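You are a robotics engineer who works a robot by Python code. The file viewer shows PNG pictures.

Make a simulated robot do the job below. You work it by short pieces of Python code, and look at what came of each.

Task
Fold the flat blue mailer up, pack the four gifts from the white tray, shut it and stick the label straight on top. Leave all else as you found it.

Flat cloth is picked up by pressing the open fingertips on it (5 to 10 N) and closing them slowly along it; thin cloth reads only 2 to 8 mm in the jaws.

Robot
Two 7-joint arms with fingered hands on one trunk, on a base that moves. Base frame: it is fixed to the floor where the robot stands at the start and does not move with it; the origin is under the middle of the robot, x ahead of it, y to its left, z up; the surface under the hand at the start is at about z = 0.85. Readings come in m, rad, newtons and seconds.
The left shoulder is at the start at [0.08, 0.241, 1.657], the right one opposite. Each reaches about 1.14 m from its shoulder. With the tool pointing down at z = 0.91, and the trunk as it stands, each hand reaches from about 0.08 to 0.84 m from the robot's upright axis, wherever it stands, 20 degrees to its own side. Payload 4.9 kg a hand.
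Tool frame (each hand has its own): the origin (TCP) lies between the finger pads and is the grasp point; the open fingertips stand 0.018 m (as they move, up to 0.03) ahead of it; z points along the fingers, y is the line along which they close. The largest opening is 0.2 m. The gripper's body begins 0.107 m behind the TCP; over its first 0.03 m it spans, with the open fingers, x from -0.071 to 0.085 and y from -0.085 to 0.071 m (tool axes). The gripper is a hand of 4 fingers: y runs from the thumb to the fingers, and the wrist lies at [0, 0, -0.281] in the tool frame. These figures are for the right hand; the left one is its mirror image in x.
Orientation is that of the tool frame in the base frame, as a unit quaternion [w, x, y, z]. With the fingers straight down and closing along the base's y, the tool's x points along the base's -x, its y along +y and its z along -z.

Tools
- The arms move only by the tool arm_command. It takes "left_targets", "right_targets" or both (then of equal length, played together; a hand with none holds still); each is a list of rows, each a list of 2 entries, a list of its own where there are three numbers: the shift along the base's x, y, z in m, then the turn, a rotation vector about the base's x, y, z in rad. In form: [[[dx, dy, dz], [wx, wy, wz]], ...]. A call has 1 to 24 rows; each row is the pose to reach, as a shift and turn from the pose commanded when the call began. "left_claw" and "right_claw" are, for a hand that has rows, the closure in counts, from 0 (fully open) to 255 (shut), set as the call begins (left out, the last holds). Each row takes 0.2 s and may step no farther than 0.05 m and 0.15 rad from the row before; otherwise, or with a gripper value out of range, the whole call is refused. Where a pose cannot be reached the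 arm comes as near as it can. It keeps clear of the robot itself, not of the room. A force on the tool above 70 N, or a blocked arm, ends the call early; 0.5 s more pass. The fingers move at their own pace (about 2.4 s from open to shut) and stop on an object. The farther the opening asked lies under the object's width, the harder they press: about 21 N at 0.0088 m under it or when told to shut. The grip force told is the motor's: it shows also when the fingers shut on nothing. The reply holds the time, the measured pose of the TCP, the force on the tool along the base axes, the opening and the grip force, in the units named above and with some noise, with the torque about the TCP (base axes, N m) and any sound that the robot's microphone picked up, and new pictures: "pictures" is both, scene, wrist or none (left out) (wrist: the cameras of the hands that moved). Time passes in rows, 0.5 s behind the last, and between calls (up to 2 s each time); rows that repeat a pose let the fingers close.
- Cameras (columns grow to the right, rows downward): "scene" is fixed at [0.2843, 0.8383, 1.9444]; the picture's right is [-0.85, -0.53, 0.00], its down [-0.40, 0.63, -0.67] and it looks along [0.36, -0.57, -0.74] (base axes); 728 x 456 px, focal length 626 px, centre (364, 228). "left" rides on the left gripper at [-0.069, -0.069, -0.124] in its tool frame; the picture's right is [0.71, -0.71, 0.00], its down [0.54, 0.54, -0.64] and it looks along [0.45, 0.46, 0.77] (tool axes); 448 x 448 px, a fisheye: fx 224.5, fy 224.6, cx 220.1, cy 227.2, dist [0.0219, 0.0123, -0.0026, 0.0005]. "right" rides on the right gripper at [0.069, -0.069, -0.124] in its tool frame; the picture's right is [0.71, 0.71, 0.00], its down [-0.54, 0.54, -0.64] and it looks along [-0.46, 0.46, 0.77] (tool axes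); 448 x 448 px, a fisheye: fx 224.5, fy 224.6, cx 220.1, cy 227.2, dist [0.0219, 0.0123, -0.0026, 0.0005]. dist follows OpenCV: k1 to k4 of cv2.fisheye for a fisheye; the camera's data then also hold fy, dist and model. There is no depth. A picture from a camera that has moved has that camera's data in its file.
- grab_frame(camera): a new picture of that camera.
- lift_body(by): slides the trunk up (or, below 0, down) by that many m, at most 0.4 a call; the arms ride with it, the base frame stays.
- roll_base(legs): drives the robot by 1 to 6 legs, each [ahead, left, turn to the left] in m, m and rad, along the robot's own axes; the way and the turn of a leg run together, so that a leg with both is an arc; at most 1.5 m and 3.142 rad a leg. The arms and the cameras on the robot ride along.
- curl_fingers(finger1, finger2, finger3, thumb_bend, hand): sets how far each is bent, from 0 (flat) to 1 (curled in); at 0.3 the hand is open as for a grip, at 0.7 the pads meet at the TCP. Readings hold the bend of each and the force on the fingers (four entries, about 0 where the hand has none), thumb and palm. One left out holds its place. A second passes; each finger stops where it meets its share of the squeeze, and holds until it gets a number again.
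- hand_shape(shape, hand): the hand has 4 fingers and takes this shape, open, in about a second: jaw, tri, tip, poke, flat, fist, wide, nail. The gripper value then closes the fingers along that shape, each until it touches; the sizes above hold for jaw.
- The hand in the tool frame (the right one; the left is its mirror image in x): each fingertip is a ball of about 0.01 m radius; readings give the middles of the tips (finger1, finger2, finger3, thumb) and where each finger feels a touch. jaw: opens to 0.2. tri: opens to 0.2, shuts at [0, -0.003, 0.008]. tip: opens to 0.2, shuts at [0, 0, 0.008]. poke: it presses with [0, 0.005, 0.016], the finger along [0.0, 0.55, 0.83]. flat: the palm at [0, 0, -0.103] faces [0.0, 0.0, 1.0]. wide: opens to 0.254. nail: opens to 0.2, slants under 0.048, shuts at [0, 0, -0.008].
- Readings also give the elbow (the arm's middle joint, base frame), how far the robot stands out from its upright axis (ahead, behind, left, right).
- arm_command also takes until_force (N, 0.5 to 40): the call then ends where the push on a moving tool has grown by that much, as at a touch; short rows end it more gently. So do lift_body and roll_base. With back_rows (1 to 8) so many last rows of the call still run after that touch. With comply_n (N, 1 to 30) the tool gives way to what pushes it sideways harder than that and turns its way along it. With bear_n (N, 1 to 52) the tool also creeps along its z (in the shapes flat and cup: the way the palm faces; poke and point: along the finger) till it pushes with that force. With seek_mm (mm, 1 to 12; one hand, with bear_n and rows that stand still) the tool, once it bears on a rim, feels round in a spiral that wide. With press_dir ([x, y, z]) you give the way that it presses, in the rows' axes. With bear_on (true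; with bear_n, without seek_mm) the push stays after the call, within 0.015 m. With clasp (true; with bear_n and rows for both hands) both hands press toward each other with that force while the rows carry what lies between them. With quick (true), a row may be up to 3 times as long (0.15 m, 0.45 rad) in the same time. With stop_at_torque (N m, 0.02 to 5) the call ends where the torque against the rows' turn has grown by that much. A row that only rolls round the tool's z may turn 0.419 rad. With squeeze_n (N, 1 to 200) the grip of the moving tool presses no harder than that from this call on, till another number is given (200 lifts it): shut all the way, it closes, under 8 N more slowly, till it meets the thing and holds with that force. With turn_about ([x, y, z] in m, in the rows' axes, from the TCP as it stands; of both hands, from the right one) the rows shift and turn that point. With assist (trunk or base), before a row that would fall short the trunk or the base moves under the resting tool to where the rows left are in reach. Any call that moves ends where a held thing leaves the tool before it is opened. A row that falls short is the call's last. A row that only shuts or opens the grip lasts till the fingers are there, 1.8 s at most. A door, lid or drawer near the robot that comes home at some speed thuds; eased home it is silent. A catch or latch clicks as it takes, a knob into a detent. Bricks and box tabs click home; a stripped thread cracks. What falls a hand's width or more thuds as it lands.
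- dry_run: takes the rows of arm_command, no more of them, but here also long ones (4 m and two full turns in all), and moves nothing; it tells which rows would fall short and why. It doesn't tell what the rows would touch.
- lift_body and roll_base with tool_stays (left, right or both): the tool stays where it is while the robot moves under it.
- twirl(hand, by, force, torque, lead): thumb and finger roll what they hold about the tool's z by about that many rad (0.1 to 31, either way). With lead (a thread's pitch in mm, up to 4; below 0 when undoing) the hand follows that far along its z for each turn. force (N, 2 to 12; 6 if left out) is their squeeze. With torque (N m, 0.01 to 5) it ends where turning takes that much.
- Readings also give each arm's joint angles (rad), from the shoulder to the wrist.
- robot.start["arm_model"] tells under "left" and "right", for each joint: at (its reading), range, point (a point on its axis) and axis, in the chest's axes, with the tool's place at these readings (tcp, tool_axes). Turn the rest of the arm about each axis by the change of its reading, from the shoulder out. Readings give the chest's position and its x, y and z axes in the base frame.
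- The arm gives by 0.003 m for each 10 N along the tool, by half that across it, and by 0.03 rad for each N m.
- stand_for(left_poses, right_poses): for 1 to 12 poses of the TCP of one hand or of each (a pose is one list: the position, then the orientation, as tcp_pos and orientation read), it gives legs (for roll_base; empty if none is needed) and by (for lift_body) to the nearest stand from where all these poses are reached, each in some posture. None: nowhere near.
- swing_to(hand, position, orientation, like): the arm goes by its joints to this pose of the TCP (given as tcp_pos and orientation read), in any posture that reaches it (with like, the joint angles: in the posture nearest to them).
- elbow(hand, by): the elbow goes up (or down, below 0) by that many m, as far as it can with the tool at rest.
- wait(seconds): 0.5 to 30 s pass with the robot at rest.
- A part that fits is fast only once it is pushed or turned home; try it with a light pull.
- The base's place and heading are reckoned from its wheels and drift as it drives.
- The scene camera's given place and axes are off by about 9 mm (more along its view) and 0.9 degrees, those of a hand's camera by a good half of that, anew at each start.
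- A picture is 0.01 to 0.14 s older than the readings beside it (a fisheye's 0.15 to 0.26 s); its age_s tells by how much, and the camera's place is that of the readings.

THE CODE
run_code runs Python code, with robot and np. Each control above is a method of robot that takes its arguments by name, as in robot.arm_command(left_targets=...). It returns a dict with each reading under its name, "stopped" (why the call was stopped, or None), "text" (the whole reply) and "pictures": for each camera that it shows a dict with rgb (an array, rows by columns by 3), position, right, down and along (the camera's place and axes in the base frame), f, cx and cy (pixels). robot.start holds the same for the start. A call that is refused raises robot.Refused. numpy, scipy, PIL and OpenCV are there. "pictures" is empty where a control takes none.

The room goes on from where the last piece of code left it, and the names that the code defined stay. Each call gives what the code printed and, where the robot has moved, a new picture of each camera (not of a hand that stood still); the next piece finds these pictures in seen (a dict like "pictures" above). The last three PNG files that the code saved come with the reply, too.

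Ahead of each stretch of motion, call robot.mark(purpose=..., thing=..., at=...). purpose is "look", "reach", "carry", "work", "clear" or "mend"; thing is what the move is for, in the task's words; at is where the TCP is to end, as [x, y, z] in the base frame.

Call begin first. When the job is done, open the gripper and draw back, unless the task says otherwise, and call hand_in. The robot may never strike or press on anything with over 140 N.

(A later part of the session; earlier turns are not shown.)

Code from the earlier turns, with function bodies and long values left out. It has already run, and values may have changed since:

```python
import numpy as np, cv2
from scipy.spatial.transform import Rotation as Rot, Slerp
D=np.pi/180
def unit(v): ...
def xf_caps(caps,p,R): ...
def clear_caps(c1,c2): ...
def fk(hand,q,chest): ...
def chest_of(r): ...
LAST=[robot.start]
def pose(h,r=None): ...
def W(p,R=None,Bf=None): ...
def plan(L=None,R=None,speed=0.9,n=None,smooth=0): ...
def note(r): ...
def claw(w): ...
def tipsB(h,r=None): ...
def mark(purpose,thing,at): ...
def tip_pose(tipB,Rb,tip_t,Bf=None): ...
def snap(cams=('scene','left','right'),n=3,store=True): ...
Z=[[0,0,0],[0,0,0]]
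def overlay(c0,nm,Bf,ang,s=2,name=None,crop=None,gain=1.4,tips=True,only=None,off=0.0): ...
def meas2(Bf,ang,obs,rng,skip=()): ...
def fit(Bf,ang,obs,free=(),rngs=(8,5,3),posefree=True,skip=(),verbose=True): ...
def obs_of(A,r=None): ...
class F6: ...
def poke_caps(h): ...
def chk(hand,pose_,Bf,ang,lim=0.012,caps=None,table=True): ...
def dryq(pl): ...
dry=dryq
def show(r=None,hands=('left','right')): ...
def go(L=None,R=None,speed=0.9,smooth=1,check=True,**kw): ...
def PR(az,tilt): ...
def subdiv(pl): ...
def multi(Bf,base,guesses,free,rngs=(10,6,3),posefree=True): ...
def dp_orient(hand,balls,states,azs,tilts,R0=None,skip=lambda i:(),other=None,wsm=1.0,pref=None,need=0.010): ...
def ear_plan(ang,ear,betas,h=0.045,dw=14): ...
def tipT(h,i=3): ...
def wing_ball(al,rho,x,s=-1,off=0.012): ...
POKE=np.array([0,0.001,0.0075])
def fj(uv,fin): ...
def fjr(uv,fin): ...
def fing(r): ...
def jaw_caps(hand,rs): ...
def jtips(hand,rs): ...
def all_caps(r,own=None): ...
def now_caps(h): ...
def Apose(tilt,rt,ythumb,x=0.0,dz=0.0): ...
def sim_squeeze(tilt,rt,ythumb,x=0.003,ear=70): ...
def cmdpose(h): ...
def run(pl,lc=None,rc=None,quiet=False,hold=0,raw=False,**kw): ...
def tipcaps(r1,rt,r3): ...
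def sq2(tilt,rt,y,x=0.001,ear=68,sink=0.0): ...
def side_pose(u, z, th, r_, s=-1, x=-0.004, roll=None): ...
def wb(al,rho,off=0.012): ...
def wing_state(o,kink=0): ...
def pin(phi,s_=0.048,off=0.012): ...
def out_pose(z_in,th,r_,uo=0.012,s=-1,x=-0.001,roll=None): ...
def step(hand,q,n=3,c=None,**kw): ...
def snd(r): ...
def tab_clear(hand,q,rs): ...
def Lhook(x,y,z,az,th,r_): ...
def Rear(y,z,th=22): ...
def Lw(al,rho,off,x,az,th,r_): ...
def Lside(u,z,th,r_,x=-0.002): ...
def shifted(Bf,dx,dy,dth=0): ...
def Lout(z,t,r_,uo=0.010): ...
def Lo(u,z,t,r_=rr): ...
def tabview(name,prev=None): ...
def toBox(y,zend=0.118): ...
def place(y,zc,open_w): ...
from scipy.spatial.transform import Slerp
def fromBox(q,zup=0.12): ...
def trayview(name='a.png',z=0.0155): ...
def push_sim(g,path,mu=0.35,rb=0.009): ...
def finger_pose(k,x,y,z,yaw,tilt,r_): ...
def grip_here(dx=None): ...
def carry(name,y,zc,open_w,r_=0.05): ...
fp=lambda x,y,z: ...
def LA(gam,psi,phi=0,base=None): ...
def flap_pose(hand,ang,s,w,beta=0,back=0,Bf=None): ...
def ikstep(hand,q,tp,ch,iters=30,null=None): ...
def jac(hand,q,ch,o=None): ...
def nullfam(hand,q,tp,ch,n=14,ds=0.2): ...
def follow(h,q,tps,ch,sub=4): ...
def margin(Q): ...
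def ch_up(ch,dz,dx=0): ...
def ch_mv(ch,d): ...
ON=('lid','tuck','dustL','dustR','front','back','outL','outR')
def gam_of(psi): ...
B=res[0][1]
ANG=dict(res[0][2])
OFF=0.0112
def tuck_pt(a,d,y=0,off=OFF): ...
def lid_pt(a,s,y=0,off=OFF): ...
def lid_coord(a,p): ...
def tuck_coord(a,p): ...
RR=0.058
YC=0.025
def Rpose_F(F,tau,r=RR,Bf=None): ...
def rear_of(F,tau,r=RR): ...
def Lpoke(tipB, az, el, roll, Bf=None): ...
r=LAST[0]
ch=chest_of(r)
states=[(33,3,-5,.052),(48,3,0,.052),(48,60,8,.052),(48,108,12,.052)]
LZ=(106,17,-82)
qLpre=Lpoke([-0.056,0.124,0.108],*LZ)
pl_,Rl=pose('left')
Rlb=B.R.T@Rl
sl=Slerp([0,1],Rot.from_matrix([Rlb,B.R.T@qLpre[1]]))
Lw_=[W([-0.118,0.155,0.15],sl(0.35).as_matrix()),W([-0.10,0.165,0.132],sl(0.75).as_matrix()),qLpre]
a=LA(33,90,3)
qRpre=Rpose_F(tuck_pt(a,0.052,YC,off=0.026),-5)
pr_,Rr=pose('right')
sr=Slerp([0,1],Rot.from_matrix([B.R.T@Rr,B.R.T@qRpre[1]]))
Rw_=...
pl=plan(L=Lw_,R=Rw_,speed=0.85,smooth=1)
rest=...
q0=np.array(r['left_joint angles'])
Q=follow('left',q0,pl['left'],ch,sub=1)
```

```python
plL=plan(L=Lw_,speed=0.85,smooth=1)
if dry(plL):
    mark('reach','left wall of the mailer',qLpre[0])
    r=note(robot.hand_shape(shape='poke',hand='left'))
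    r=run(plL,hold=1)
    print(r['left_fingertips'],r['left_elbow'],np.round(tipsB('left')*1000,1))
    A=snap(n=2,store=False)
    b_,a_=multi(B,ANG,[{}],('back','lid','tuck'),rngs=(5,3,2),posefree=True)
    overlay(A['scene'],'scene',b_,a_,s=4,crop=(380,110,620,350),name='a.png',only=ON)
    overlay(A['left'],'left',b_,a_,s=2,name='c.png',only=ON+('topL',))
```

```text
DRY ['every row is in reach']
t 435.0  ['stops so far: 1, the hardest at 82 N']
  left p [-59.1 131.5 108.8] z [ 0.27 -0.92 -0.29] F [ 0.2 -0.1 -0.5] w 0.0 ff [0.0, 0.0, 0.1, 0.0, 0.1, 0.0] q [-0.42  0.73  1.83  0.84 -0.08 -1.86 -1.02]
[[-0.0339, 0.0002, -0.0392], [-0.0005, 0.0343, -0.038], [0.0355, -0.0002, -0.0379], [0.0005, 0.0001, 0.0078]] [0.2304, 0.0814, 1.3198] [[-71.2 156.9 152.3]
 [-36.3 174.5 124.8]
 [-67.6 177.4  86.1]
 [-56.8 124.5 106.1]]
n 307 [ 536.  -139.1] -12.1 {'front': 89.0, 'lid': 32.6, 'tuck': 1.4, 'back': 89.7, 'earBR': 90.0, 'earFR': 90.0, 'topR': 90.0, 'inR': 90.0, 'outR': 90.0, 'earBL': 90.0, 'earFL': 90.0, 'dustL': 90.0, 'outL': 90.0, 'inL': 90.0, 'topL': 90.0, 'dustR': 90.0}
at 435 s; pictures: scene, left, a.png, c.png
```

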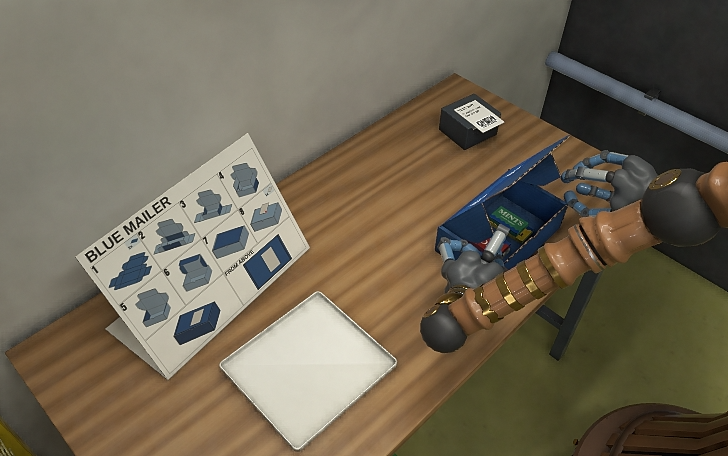

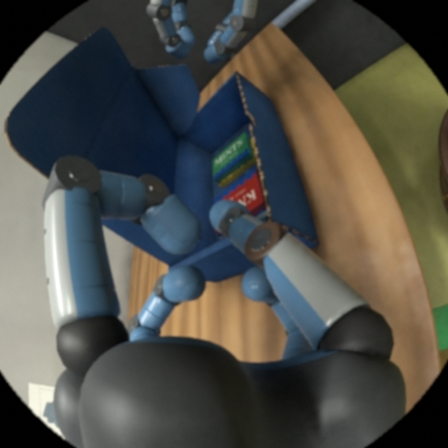

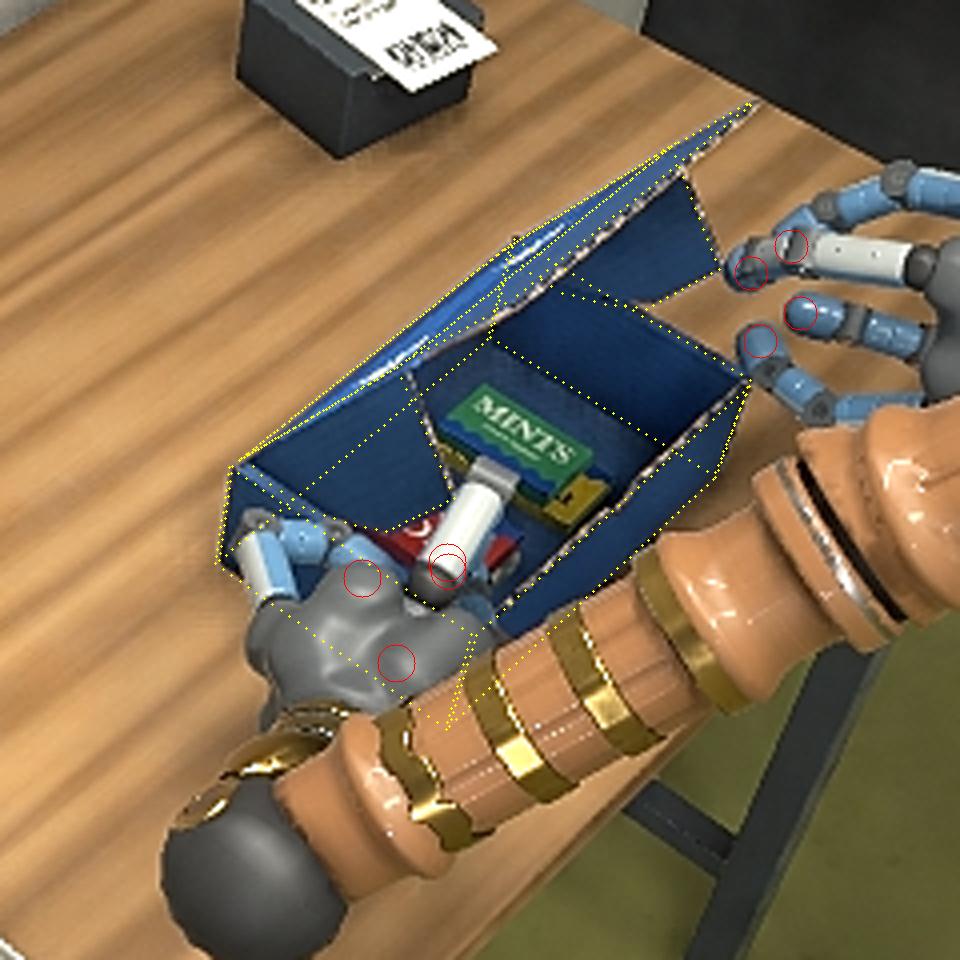

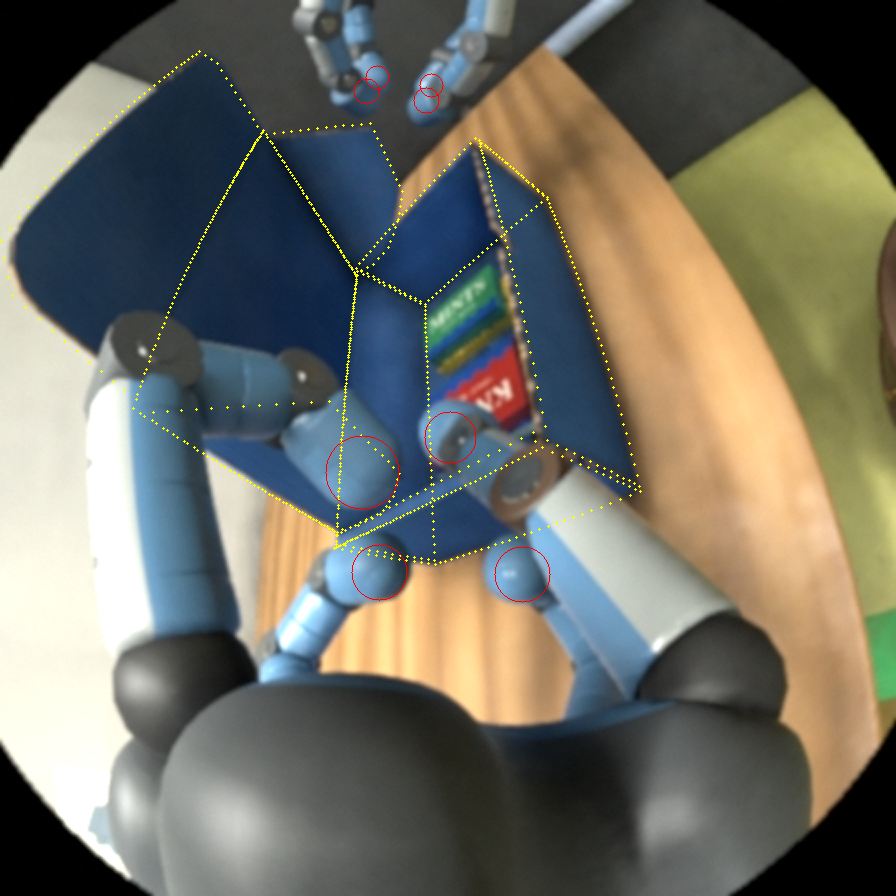

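```python
B=shifted(B,0,0.0008); ANG.update(back=89.5,lid=33,tuck=2)
a=LA(32.5,90,2)
qRpre=Rpose_F(tuck_pt(a,0.052,YC,off=0.026),6)
pr_,Rr=pose('right'); sr=Slerp([0,1],Rot.from_matrix([B.R.T@Rr,B.R.T@qRpre[1]]))
Rw_=[W([-0.145,-0.12,0.20],sr(0.15).as_matrix()),W([-0.135,-0.085,0.29],sr(0.5).as_matrix()),W([-0.06,-0.03,0.33],sr(0.75).as_matrix()),W([0.012,0.015,0.32],sr(0.92).as_matrix()),qRpre]
plR=plan(R=Rw_,speed=0.85,smooth=1)
for i,q_ in enumerate(plR['right']):
    c=chk('right',q_,B,a,lim=0.02,caps=jaw_caps('right',RR))
    if c: print(i,c)
rest=[Rpose_F(tuck_pt(LA(g,90,ph),d,YC),tau) for g,ph,tau,d in[(48,3,4,.052),(48,60,8,.052),(48,108,12,.052),(68,108,22,.04)]]
dryq({'right':plR['right']+rest})
```

```text
8 {'tuck': (10.9, 14)}
9 {'tuck': (13.5, 1)}
DRY ['every row is in reach']
at 435 s; pictures: scene
```

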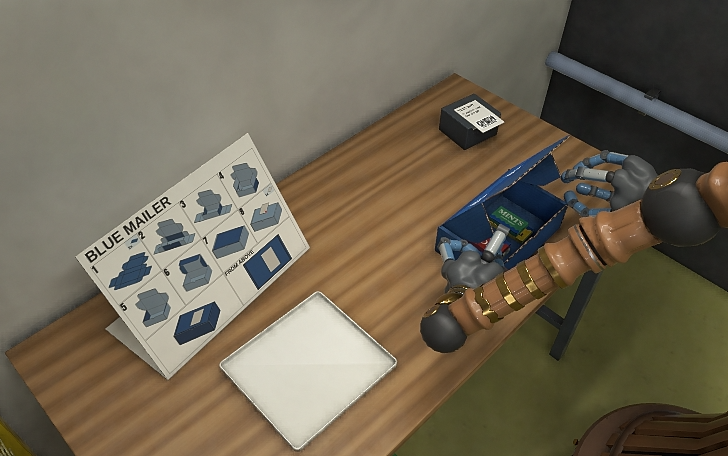

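```python
qL1=Lpoke([-0.053,0.1185,0.099],*LZ); qL2=Lpoke([-0.053,0.1185,0.088],*LZ)
mark('work','left wall of the mailer',qL2[0])
r=run({'left':[qL1,Lpoke([-0.053,0.1185,0.094],*LZ),qL2]},until_force=3)
print(np.round(tipsB('left')[3]*1000,1))
if r['stopped']:
    r=note(robot.arm_command(left_targets=[Z]*4,bear_n=10,bear_on=True,press_dir=[0,0,-1])); show(r,('left',)); print(np.round(tipsB('left')[3]*1000,1),r['left_fingertips'][3])
    Rw_=[W([-0.145,-0.12,0.20],sr(0.15).as_matrix()),W([-0.135,-0.085,0.30],sr(0.5).as_matrix()),W([-0.06,-0.03,0.342],sr(0.75).as_matrix()),W([0.018,0.015,0.33],sr(0.92).as_matrix()),qRpre]
    mark('reach','tuck flap of the mailer',qRpre[0])
    r=go(R=Rw_,speed=0.85,rc=claw(2*RR-0.02),hold=1); show(r,('left',))
    A=snap(n=2,store=False)
    b_,a_=multi(B,ANG,[{}],('back','lid','tuck'),rngs=(5,3,2),posefree=True)
    overlay(A['scene'],'scene',b_,a_,s=4,crop=(380,60,620,320),name='a.png',only=ON)
    overlay(A['right'],'right',b_,a_,s=2,name='b.png',only=ON+('topL',))
    overlay(A['left'],'left',b_,a_,s=2,name='c.png',only=ON+('topL',))
```

```text
t 436.8 stopped in row 3 (left hand): the force on the tool changed by as much as was asked; the c ['stops so far: 1, the hardest at 82 N']
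  left p [-56.3 123.8  91.5] z [ 0.26 -0.92 -0.29] F [0.  0.8 3. ] w 0.0 ff [0.0, 0.0, 0.0, 0.0, 3.0, 0.0] q [-0.34  0.72  1.78  0.7  -0.1  -1.79 -1.03]
    touch [None, None, None, [0.0082, -0.0032, 0.003]]
[-54.1 116.8  88.8]
t 437.9  ['stops so far: 1, the hardest at 82 N']
  left p [-54.3 125.6  91.9] z [ 0.26 -0.92 -0.29] F [-0.3 -1.2  7.4] w 0.0 ff [0.0, 0.1, 0.1, 0.0, 9.3, 0.1] q [-0.32  0.71  1.77  0.68 -0.1  -1.78 -1.03]
    touch [None, None, None, [0.0071, -0.0038, 0.0024]]
[-52.2 118.6  89.2] [0.0005, 0.0001, 0.0078]
DRY ['every row is in reach']
t 441.4  ['stops so far: 1, the hardest at 82 N']
  right p [ 31.2  24.5 283.7] z [ 0.11 -0.   -0.99] F [ 0.4 -0.5  0.1] w 0.0958 ff [0.1, 0.0, 0.0, 0.0, 0.0, 0.0] q [-0.    0.48 -0.46  1.57  0.15 -1.92 -0.09]
t 441.4  ['stops so far: 1, the hardest at 82 N']
  left p [-54.1 123.9  91.5] z [ 0.26 -0.92 -0.29] F [-0.2 -1.7 12.9] w 0.0 ff [0.1, 0.0, 0.0, 0.1, 11.8, 0.0] q [-0.33  0.71  1.78  0.7  -0.09 -1.78 -1.03]
    touch [None, None, None, [0.0074, -0.0047, 0.0015]]
n 329 [ 537.1 -139.6] -11.9 {'front': 89.0, 'lid': 29.3, 'tuck': 1.5, 'back': 91.3, 'earBR': 90.0, 'earFR': 90.0, 'topR': 90.0, 'inR': 90.0, 'outR': 90.0, 'earBL': 90.0, 'earFL': 90.0, 'dustL': 90.0, 'outL': 90.0, 'inL': 90.0, 'topL': 90.0, 'dustR': 90.0}
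at 441 s; pictures: scene, right, left, a.png, b.png, c.png
```

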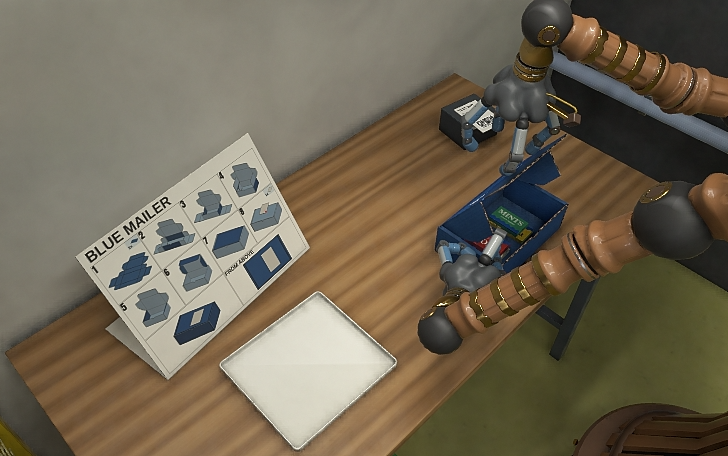

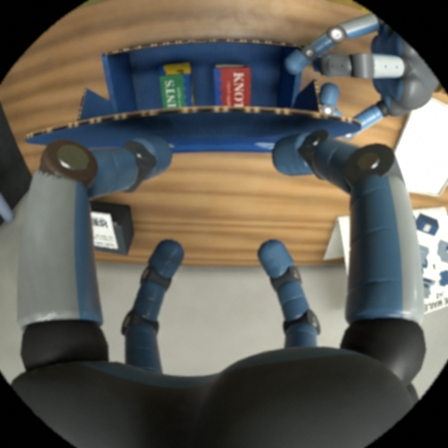

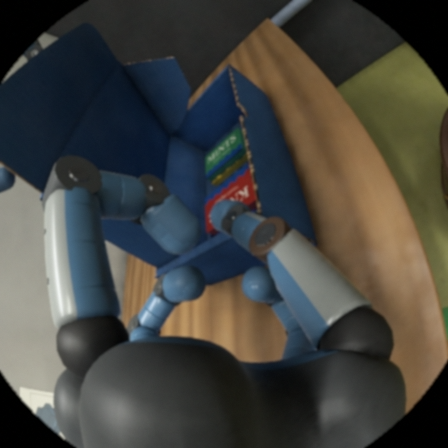

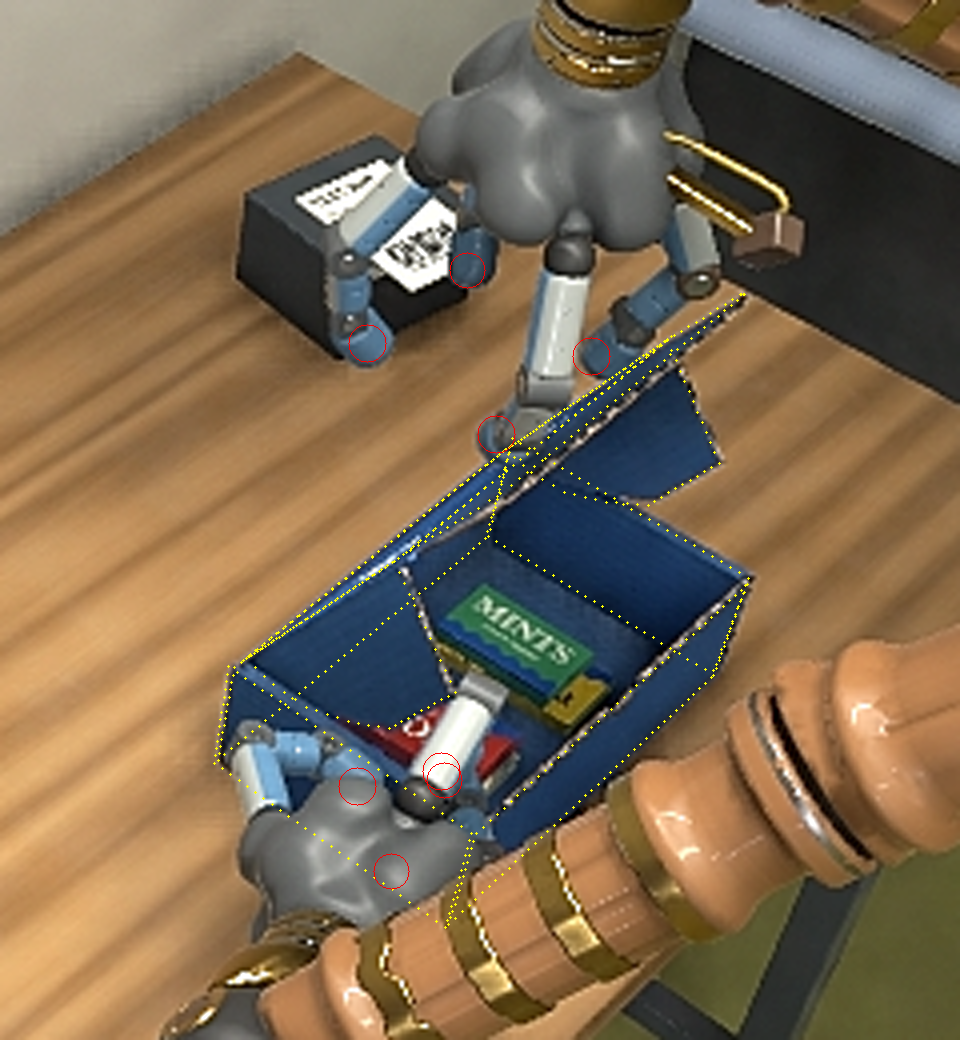

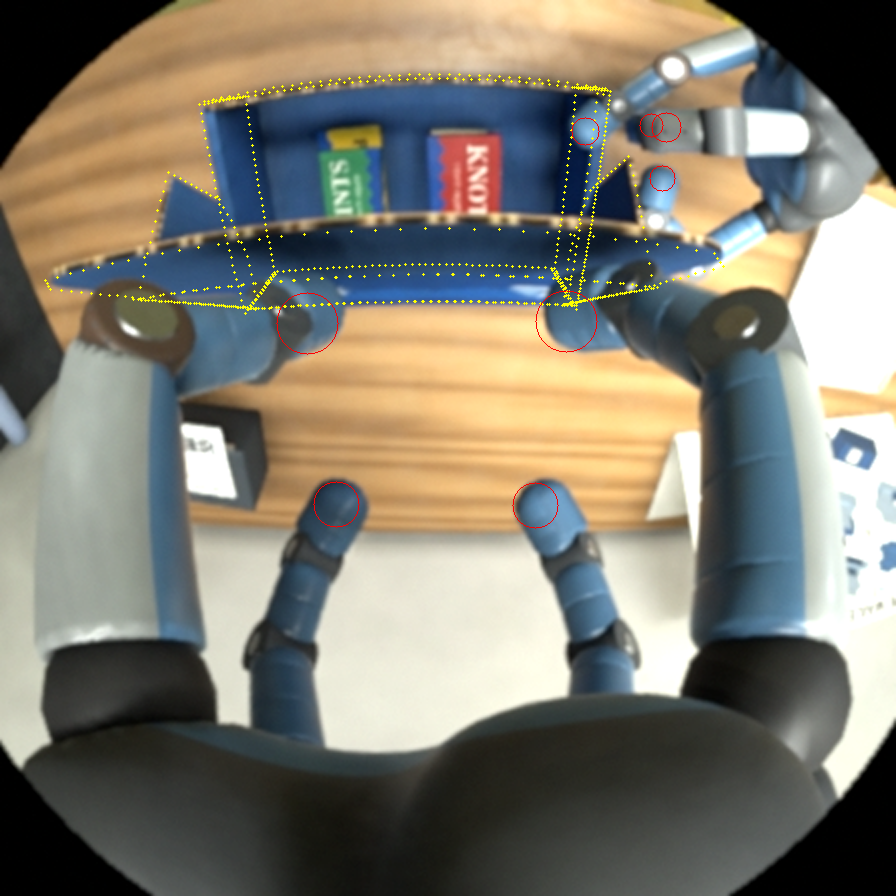

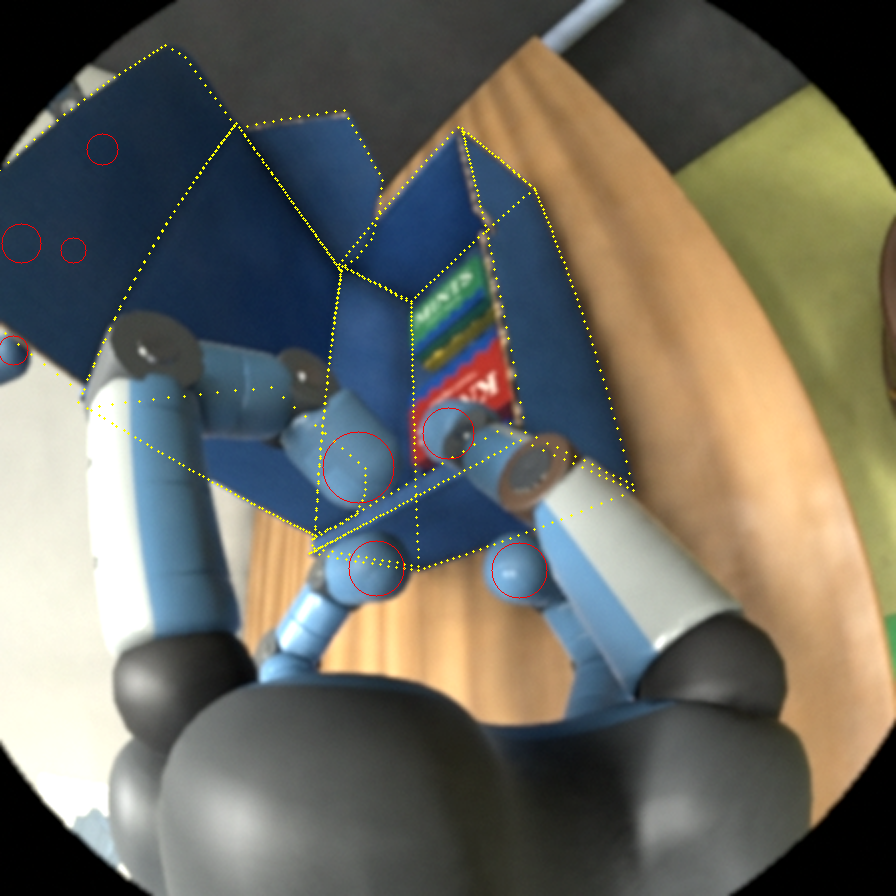

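```python
ANG.update(back=90.3)
GS=49
st=[(g,2,t) for g,t in((31,5),(35.5,4),(40,3),(44.5,3),(GS,3))]+[(GS,ph,3+ph*0.08) for ph in(10,20,31,42,53,65)]
pl={'right':[Rpose_F(tuck_pt(LA(g,90,ph),0.053,YC),tau) for g,ph,tau in st]}
mark('work','tuck flap of the mailer',pl['right'][-1][0])
r=run(pl,hold=2); show(r,('left',))
A=snap(n=2,store=False)
b_,a_=multi(B,LA(GS,90,65),[{},{'lid':45,'tuck':72},{'lid':53,'tuck':55}],('back','lid','tuck'),rngs=(6,4,2),posefree=True); print(B.o,B.th/D)
overlay(A['scene'],'scene',b_,a_,s=4,crop=(380,60,620,320),name='a.png',only=ON)
overlay(A['right'],'right',b_,a_,s=2,name='b.png',only=ON+('topL',))
overlay(A['left'],'left',b_,a_,s=2,name='c.png',only=ON+('topL',))
```

```text
t 444.5  ['stops so far: 1, the hardest at 82 N']
  right p [-53.4  24.8 193.5] z [ 0.14  0.01 -0.99] F [0.7 0.5 6.5] w 0.0963 ff [6.2, 0.1, 0.0, 0.0, 0.1, 0.0] q [-0.01  0.25 -0.5   1.67  0.04 -1.78 -0.07]
    touch [[0.0562, 0.0062, 0.019], None, None, None]
t 444.5  ['stops so far: 1, the hardest at 82 N']
  left p [-54.6 123.7  88.9] z [ 0.26 -0.92 -0.29] F [-0.7 -2.2  9.6] w 0.0 ff [0.1, 0.1, 0.0, 0.0, 22.8, 0.0] q [-0.33  0.71  1.78  0.69 -0.09 -1.78 -1.03]
    touch [None, None, None, [0.0033, -0.0023, 0.0031]]
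n 269 [ 535.  -144.2] -12.6 {'front': 89.0, 'lid': 48.3, 'tuck': 56.8, 'back': 92.4, 'earBR': 90.0, 'earFR': 90.0, 'topR': 90.0, 'inR': 90.0, 'outR': 90.0, 'earBL': 90.0, 'earFL': 90.0, 'dustL': 90.0, 'outL': 90.0, 'inL': 90.0, 'topL': 90.0, 'dustR': 90.0}
[ 0.53594861 -0.13981488  0.85101723] -11.97905918465563
at 445 s; pictures: scene, right, a.png, b.png, c.png
```

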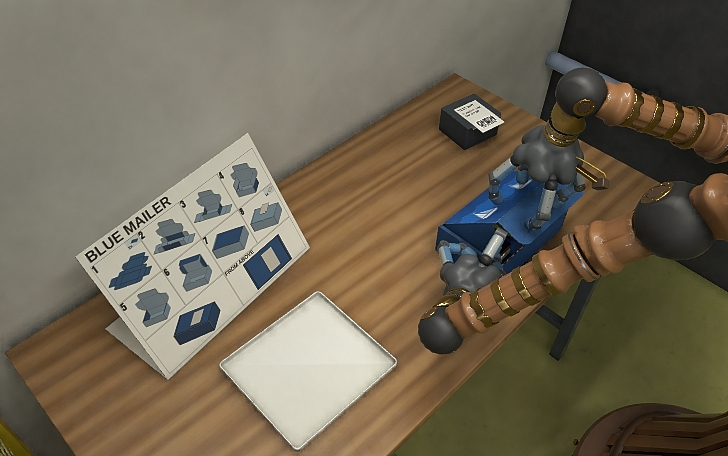

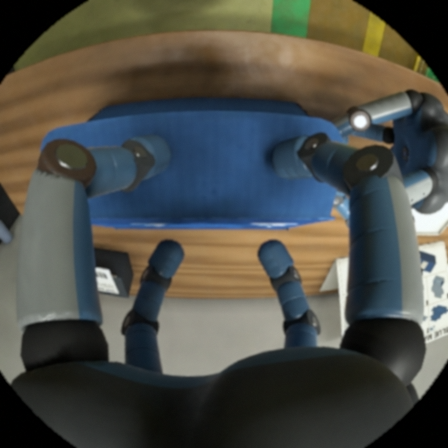

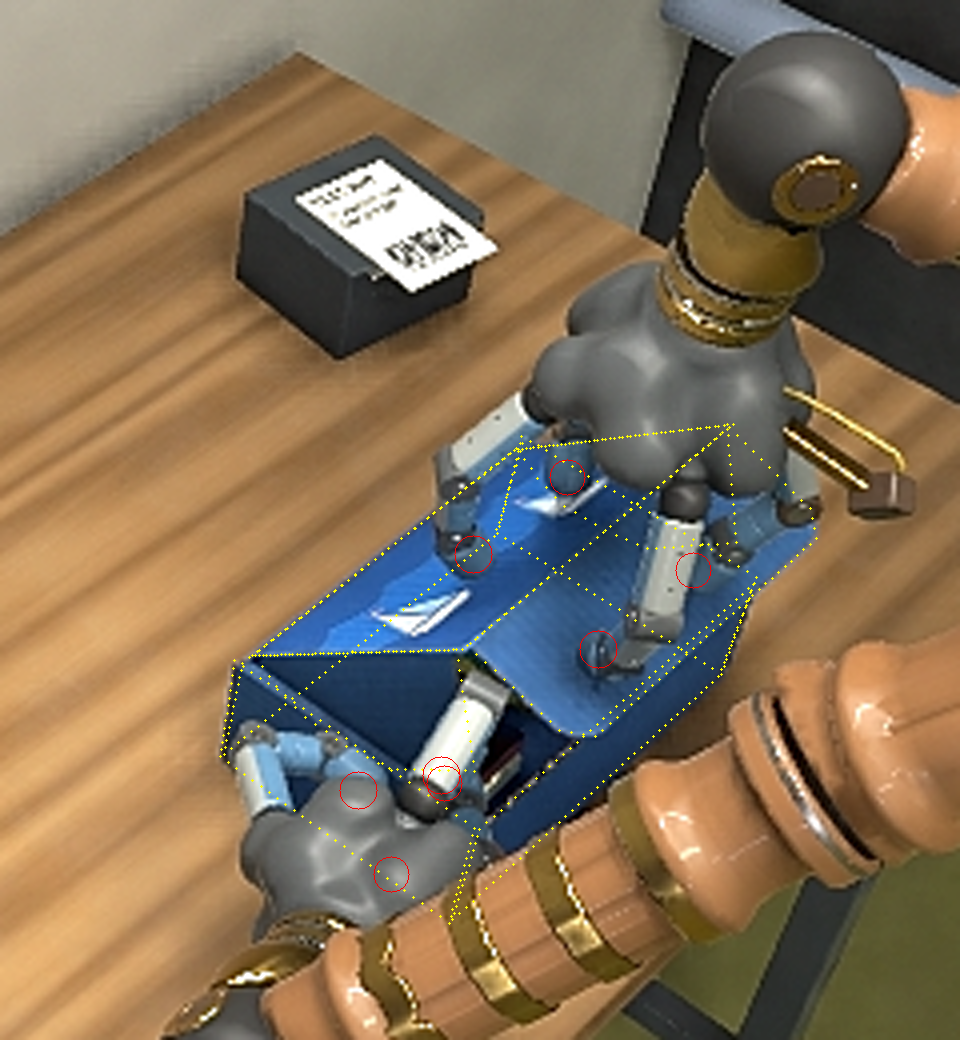

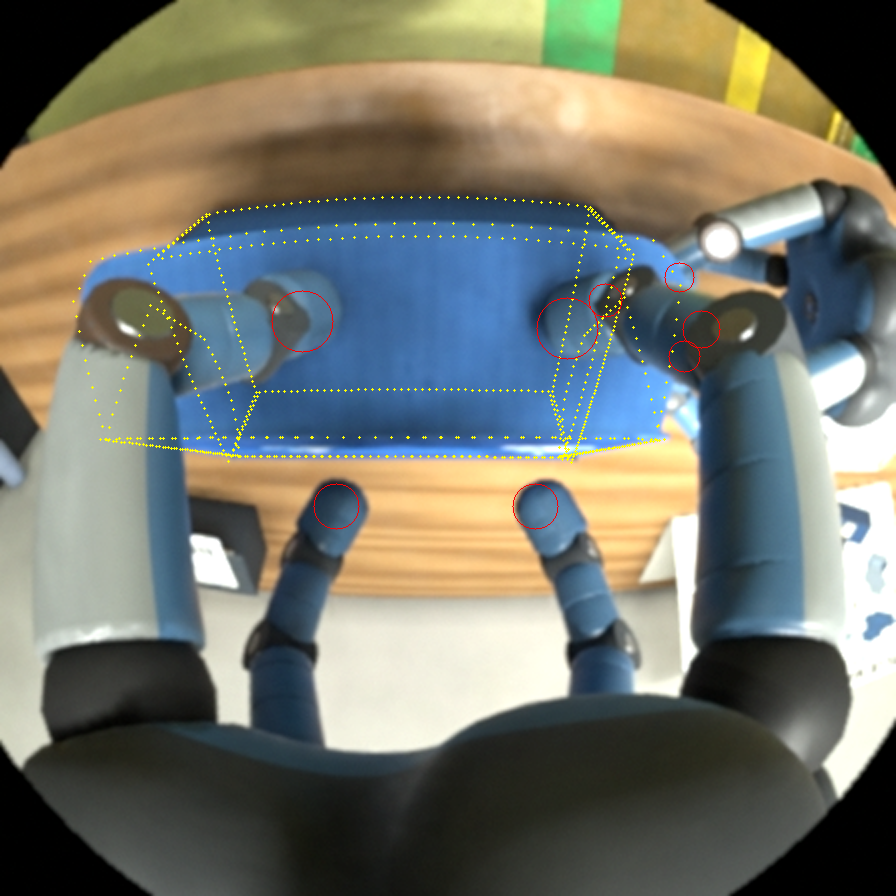

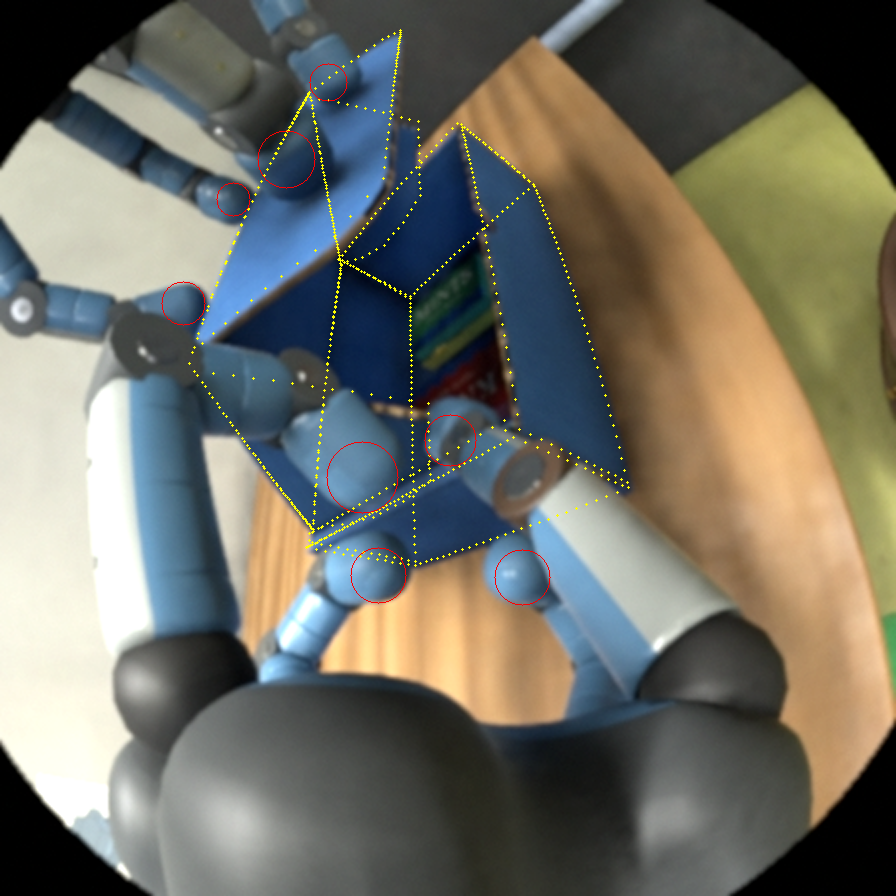

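```python
def percam(B0,a0,free=('back','lid','tuck'),rngs=(5,3,2),sets=(('scene','left','right'),('left','right'),('scene',),('left',),('right',))):
    out=[]
    for cams in sets:
        AA={k:A[k] for k in cams}
        b,a=fit(B0,a0,obs_of(AA),free=free,rngs=rngs,verbose=False,posefree=True); n=sum(len(m) for m in meas2(b,a,obs_of(AA),1.5))
        print(cams,n,np.round(B.l(b.o)[:2]*1000,1),round((b.th-B.th)/D,1),{k:round(float(a[k]),1) for k in free}); out.append((b,a))
    return out
o1=percam(b_,a_); o2=percam(B,a_)
```

```text
('scene', 'left', 'right') 271 [ 0.1 -4.6] -0.6 {'back': 92.5, 'lid': 48.2, 'tuck': 56.9}
('left', 'right') 194 [ 0.3 -3. ] -0.4 {'back': 91.5, 'lid': 49.9, 'tuck': 54.6}
('scene',) 88 [-0.9 -5.2] -0.8 {'back': 92.1, 'lid': 48.5, 'tuck': 54.5}
('left',) 124 [ 0.1 -3. ] -0.2 {'back': 91.9, 'lid': 49.5, 'tuck': 54.3}
('right',) 76 [ 0.1 -0.4] -0.6 {'back': 90.7, 'lid': 51.1, 'tuck': 55.0}
('scene', 'left', 'right') 269 [ 0.  -4.5] -0.6 {'back': 92.6, 'lid': 48.0, 'tuck': 57.1}
('left', 'right') 187 [ 0. -1.] -0.4 {'back': 91.1, 'lid': 50.3, 'tuck': 54.3}
('scene',) 87 [-0.7 -5.5] -0.8 {'back': 92.4, 'lid': 48.2, 'tuck': 54.7}
('left',) 113 [ 0.  -1.5] -0.3 {'back': 92.1, 'lid': 49.4, 'tuck': 53.7}
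('right',) 72 [ 0.1 -0.8] -0.6 {'back': 92.0, 'lid': 48.8, 'tuck': 55.6}
at 445 s; pictures: none, as the robot has not moved
```

```python
from scipy.optimize import brentq
B=shifted(B,0,-0.002,-0.4); ANG.update(back=91.5); GS=51
def tau_for(a,F,gap=OFF): return brentq(lambda t:lid_coord(a,rear_of(F,t))[1]-gap,-30,60)
a=LA(GS,90,106); Fe=tuck_pt(a,0.052,YC); te=tau_for(a,Fe,0.013); print(np.round(Fe*1000),te,np.round(tuck_pt(a,0.075,0,0)*1000))
print('now',tuck_coord(LA(51,90,55),tipsB('right')[0]))
st=[(GS,ph,8.2+(te-8.2)*(ph-65)/41,0.05+0.002*(ph-65)/41) for ph in(72,81,90,98,106)]
pl={'right':[Rpose_F(tuck_pt(LA(g,90,ph),d,YC),tau) for g,ph,tau,d in st]}
mark('work','tuck flap of the mailer',pl['right'][-1][0])
r=run(pl,hold=2); show(r,('left',))
A=snap(n=2,store=False)
b_,a_=multi(B,LA(GS,90,100),[{},{'lid':45,'tuck':105,'back':88},{'lid':53,'tuck':92,'back':88}],('back','lid','tuck'),rngs=(6,4,2),posefree=True); print(B.o,B.th/D)
overlay(A['scene'],'scene',b_,a_,s=4,crop=(380,60,620,320),name='a.png',only=ON)
overlay(A['right'],'right',b_,a_,s=2,name='b.png',only=ON+('topL',))
overlay(A['left'],'left',b_,a_,s=2,name='c.png',only=ON+('topL',))
```

```text
[-75.  25. 139.] 14.672815206712354 [-74.   0. 113.]
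now (np.float64(0.04549541961375969), np.float64(0.01172310532206195))
t 446.4  ['stops so far: 1, the hardest at 82 N']
  right p [-38.8  25.  159. ] z [ 0.26 -0.   -0.97] F [-2.5 -0.1  3.8] w 0.0972 ff [3.5, 1.6, 0.8, 0.0, 0.1, 0.1] q [-0.    0.2  -0.52  1.63 -0.08 -1.61 -0.06]
    touch [[0.0596, 0.0052, 0.0207], [0.0055, 0.058, 0.0192], [-0.0584, -0.0065, 0.0184], None]
t 446.4  ['stops so far: 1, the hardest at 82 N']
  left p [-55.5 125.3  89.2] z [ 0.26 -0.92 -0.29] F [-0.5 -2.2  9.8] w 0.0 ff [0.0, 0.0, 0.1, 0.0, 12.6, 0.0] q [-0.33  0.71  1.78  0.69 -0.09 -1.78 -1.03]
    touch [None, None, None, [0.005, -0.0029, 0.0022]]
n 254 [ 535.1 -144. ] -12.7 {'front': 89.0, 'lid': 47.9, 'tuck': 103.8, 'back': 92.3, 'earBR': 90.0, 'earFR': 90.0, 'topR': 90.0, 'inR': 90.0, 'outR': 90.0, 'earBL': 90.0, 'earFL': 90.0, 'dustL': 90.0, 'outL': 90.0, 'inL': 90.0, 'topL': 90.0, 'dustR': 90.0}
[ 0.5355335  -0.14177133  0.85101723] -12.379059184655631
at 446 s; pictures: scene, right, a.png, b.png, c.png
```

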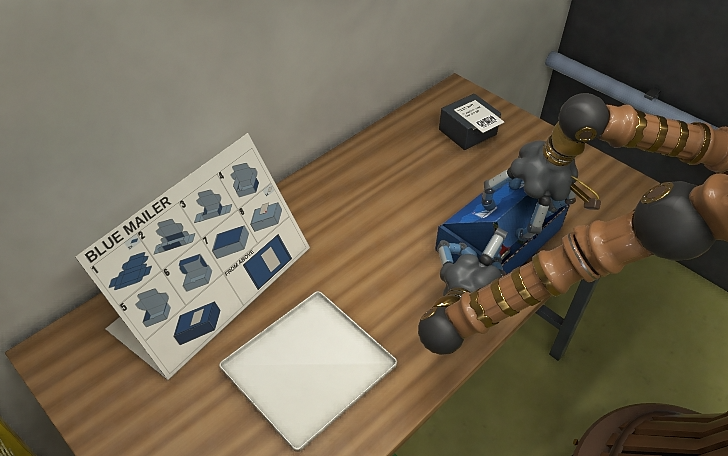

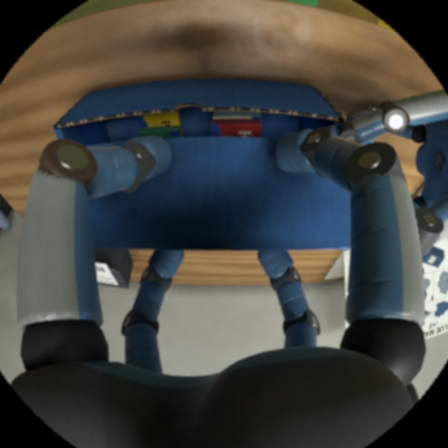

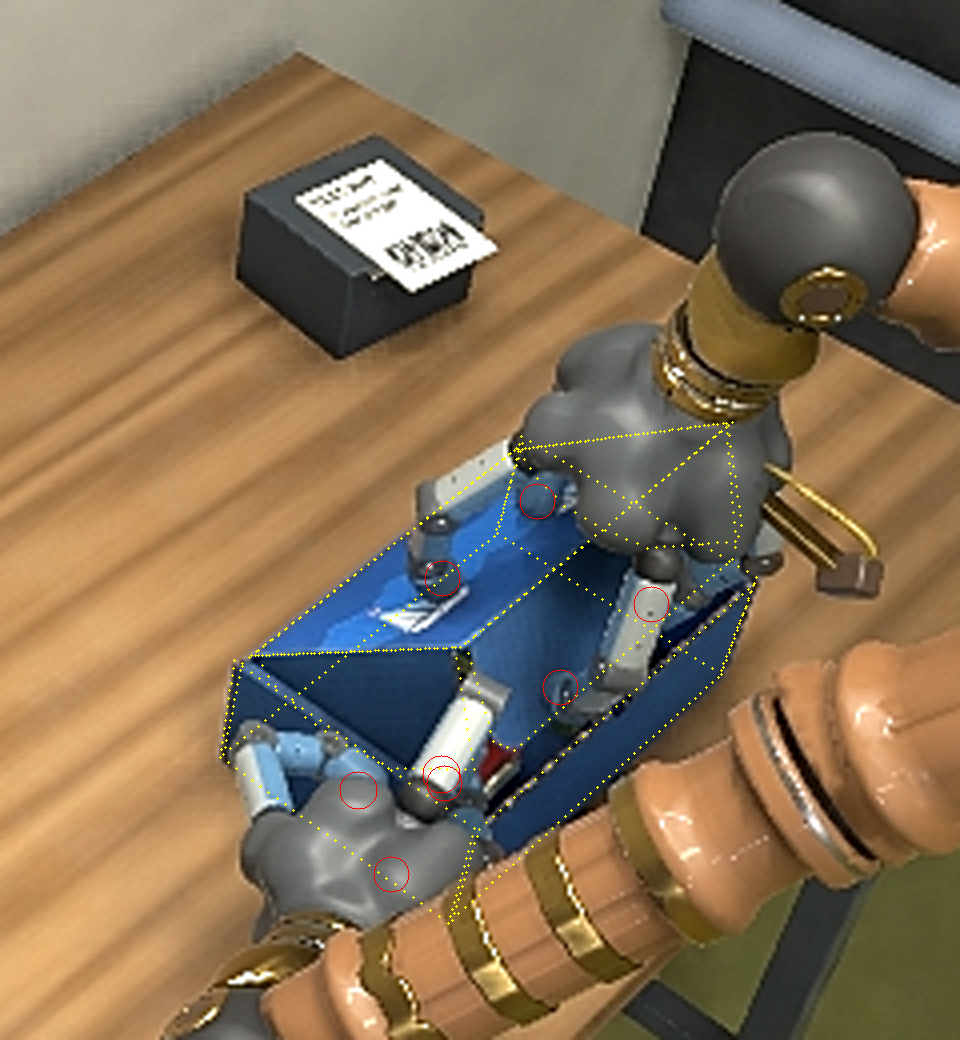

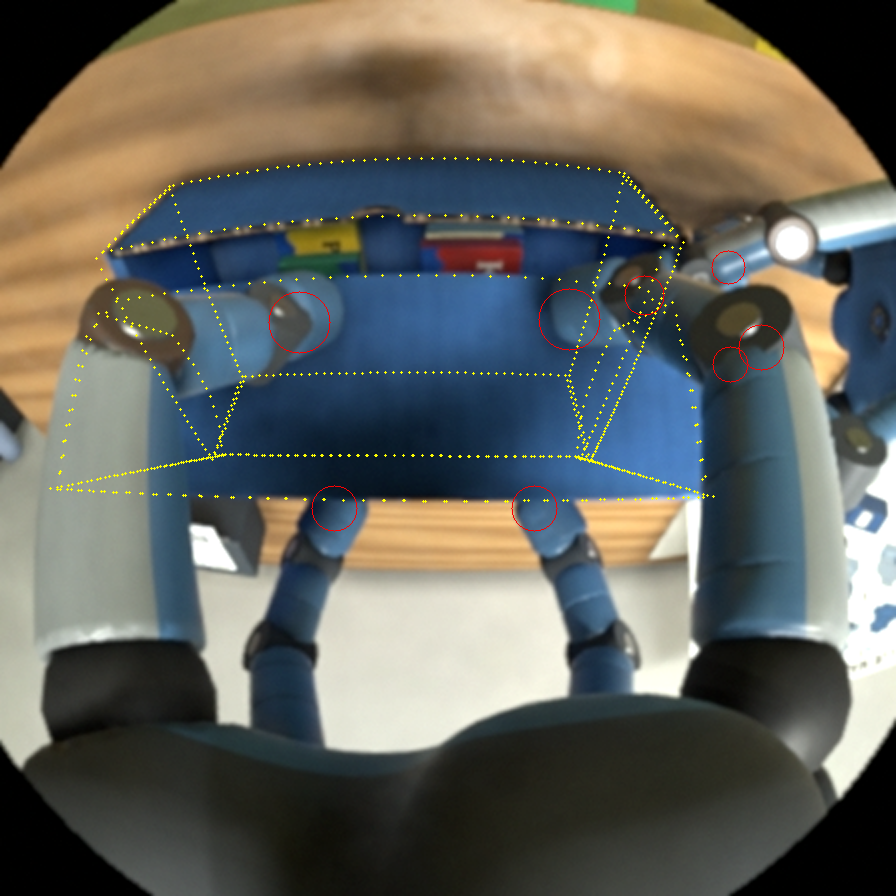

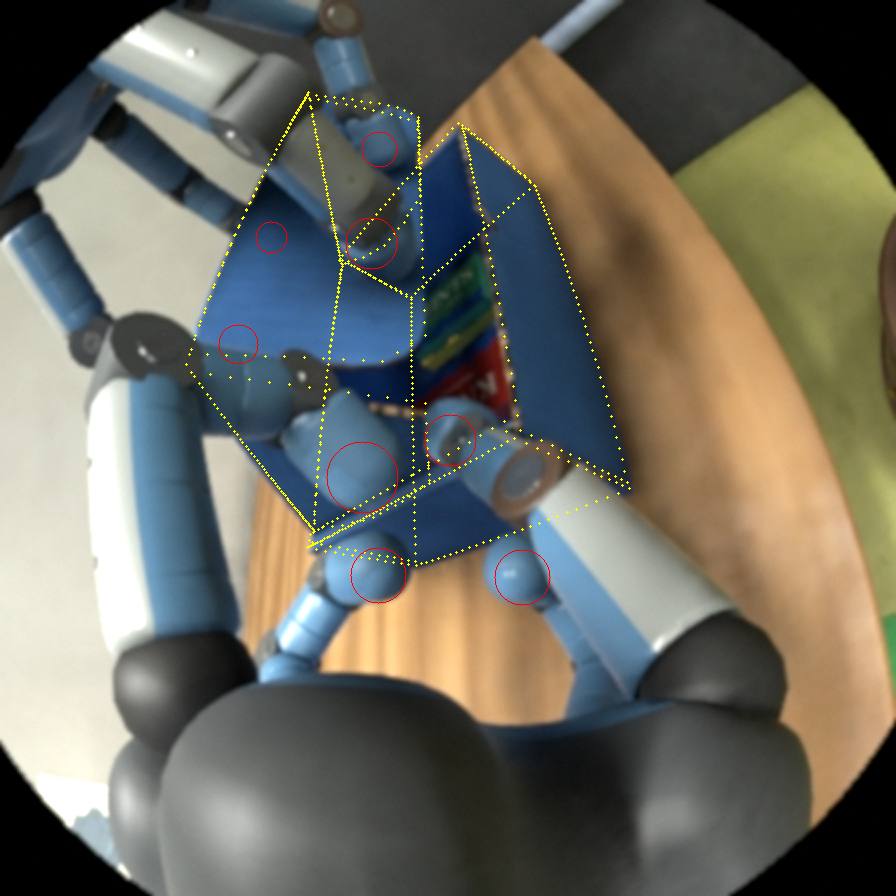

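```python
t0=tipsB('left')[3]; d=B.R@np.array([-0.0705-t0[0],0.128-t0[1],0]); print(np.round(t0*1000,1),d)
mark('work','left wall of the mailer',pose('left')[0]+d)
rows=[[(d*f).tolist(),[0,0,0]] for f in(0.2,0.45,0.7,0.9,1,1)]
r=note(robot.arm_command(left_targets=rows,bear_n=10,bear_on=True,press_dir=[0,0,-1])); show(r); print(np.round(tipsB('left')[3]*1000,1))
A=snap(n=2,store=False)
o1=percam(B,LA(50.3,90,104),sets=(('scene','left','right'),('left','right'),('right',))); b_,a_=o1[1]
overlay(A['right'],'right',b_,a_,s=2,name='b.png',only=ON+('topL',))
overlay(A['left'],'left',b_,a_,s=2,name='c.png',only=ON+('topL',))
```

```text
[-53.3 118.3  86.5] [-0.01471292  0.01317384  0.        ]
t 448.1  ['stops so far: 1, the hardest at 82 N']
  left p [-71.1 133.4  92.5] z [ 0.27 -0.92 -0.28] F [ 3.4 -4.1 10.3] w 0.0 ff [0.0, 0.1, 0.1, 0.0, 10.3, 0.0] q [-0.36  0.7   1.79  0.76 -0.07 -1.83 -1.04]
    touch [None, None, None, [0.0073, 0.0012, 0.0093]]
  right p [-37.3  26.5 157.6] z [ 0.26 -0.   -0.97] F [-2.6  0.5  1.4] w 0.0956 ff [3.3, 1.9, 0.8, 0.1, 0.0, 0.0] q [-0.    0.2  -0.52  1.63 -0.08 -1.61 -0.06]
    touch [[0.0574, 0.0061, 0.0194], [0.0059, 0.0581, 0.0201], [-0.0565, -0.0057, 0.0189], None]
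[-66.5 127.4  90.9]
('scene', 'left', 'right') 280 [-0.7 -1.8] 0.2 {'back': 91.4, 'lid': 48.6, 'tuck': 105.8}
('left', 'right') 177 [0.3 1.4] 0.1 {'back': 93.9, 'lid': 46.0, 'tuck': 108.3}
('right',) 72 [0.2 0.2] 0.6 {'back': 93.3, 'lid': 46.6, 'tuck': 107.6}
at 448 s; pictures: scene, left, b.png, c.png
```

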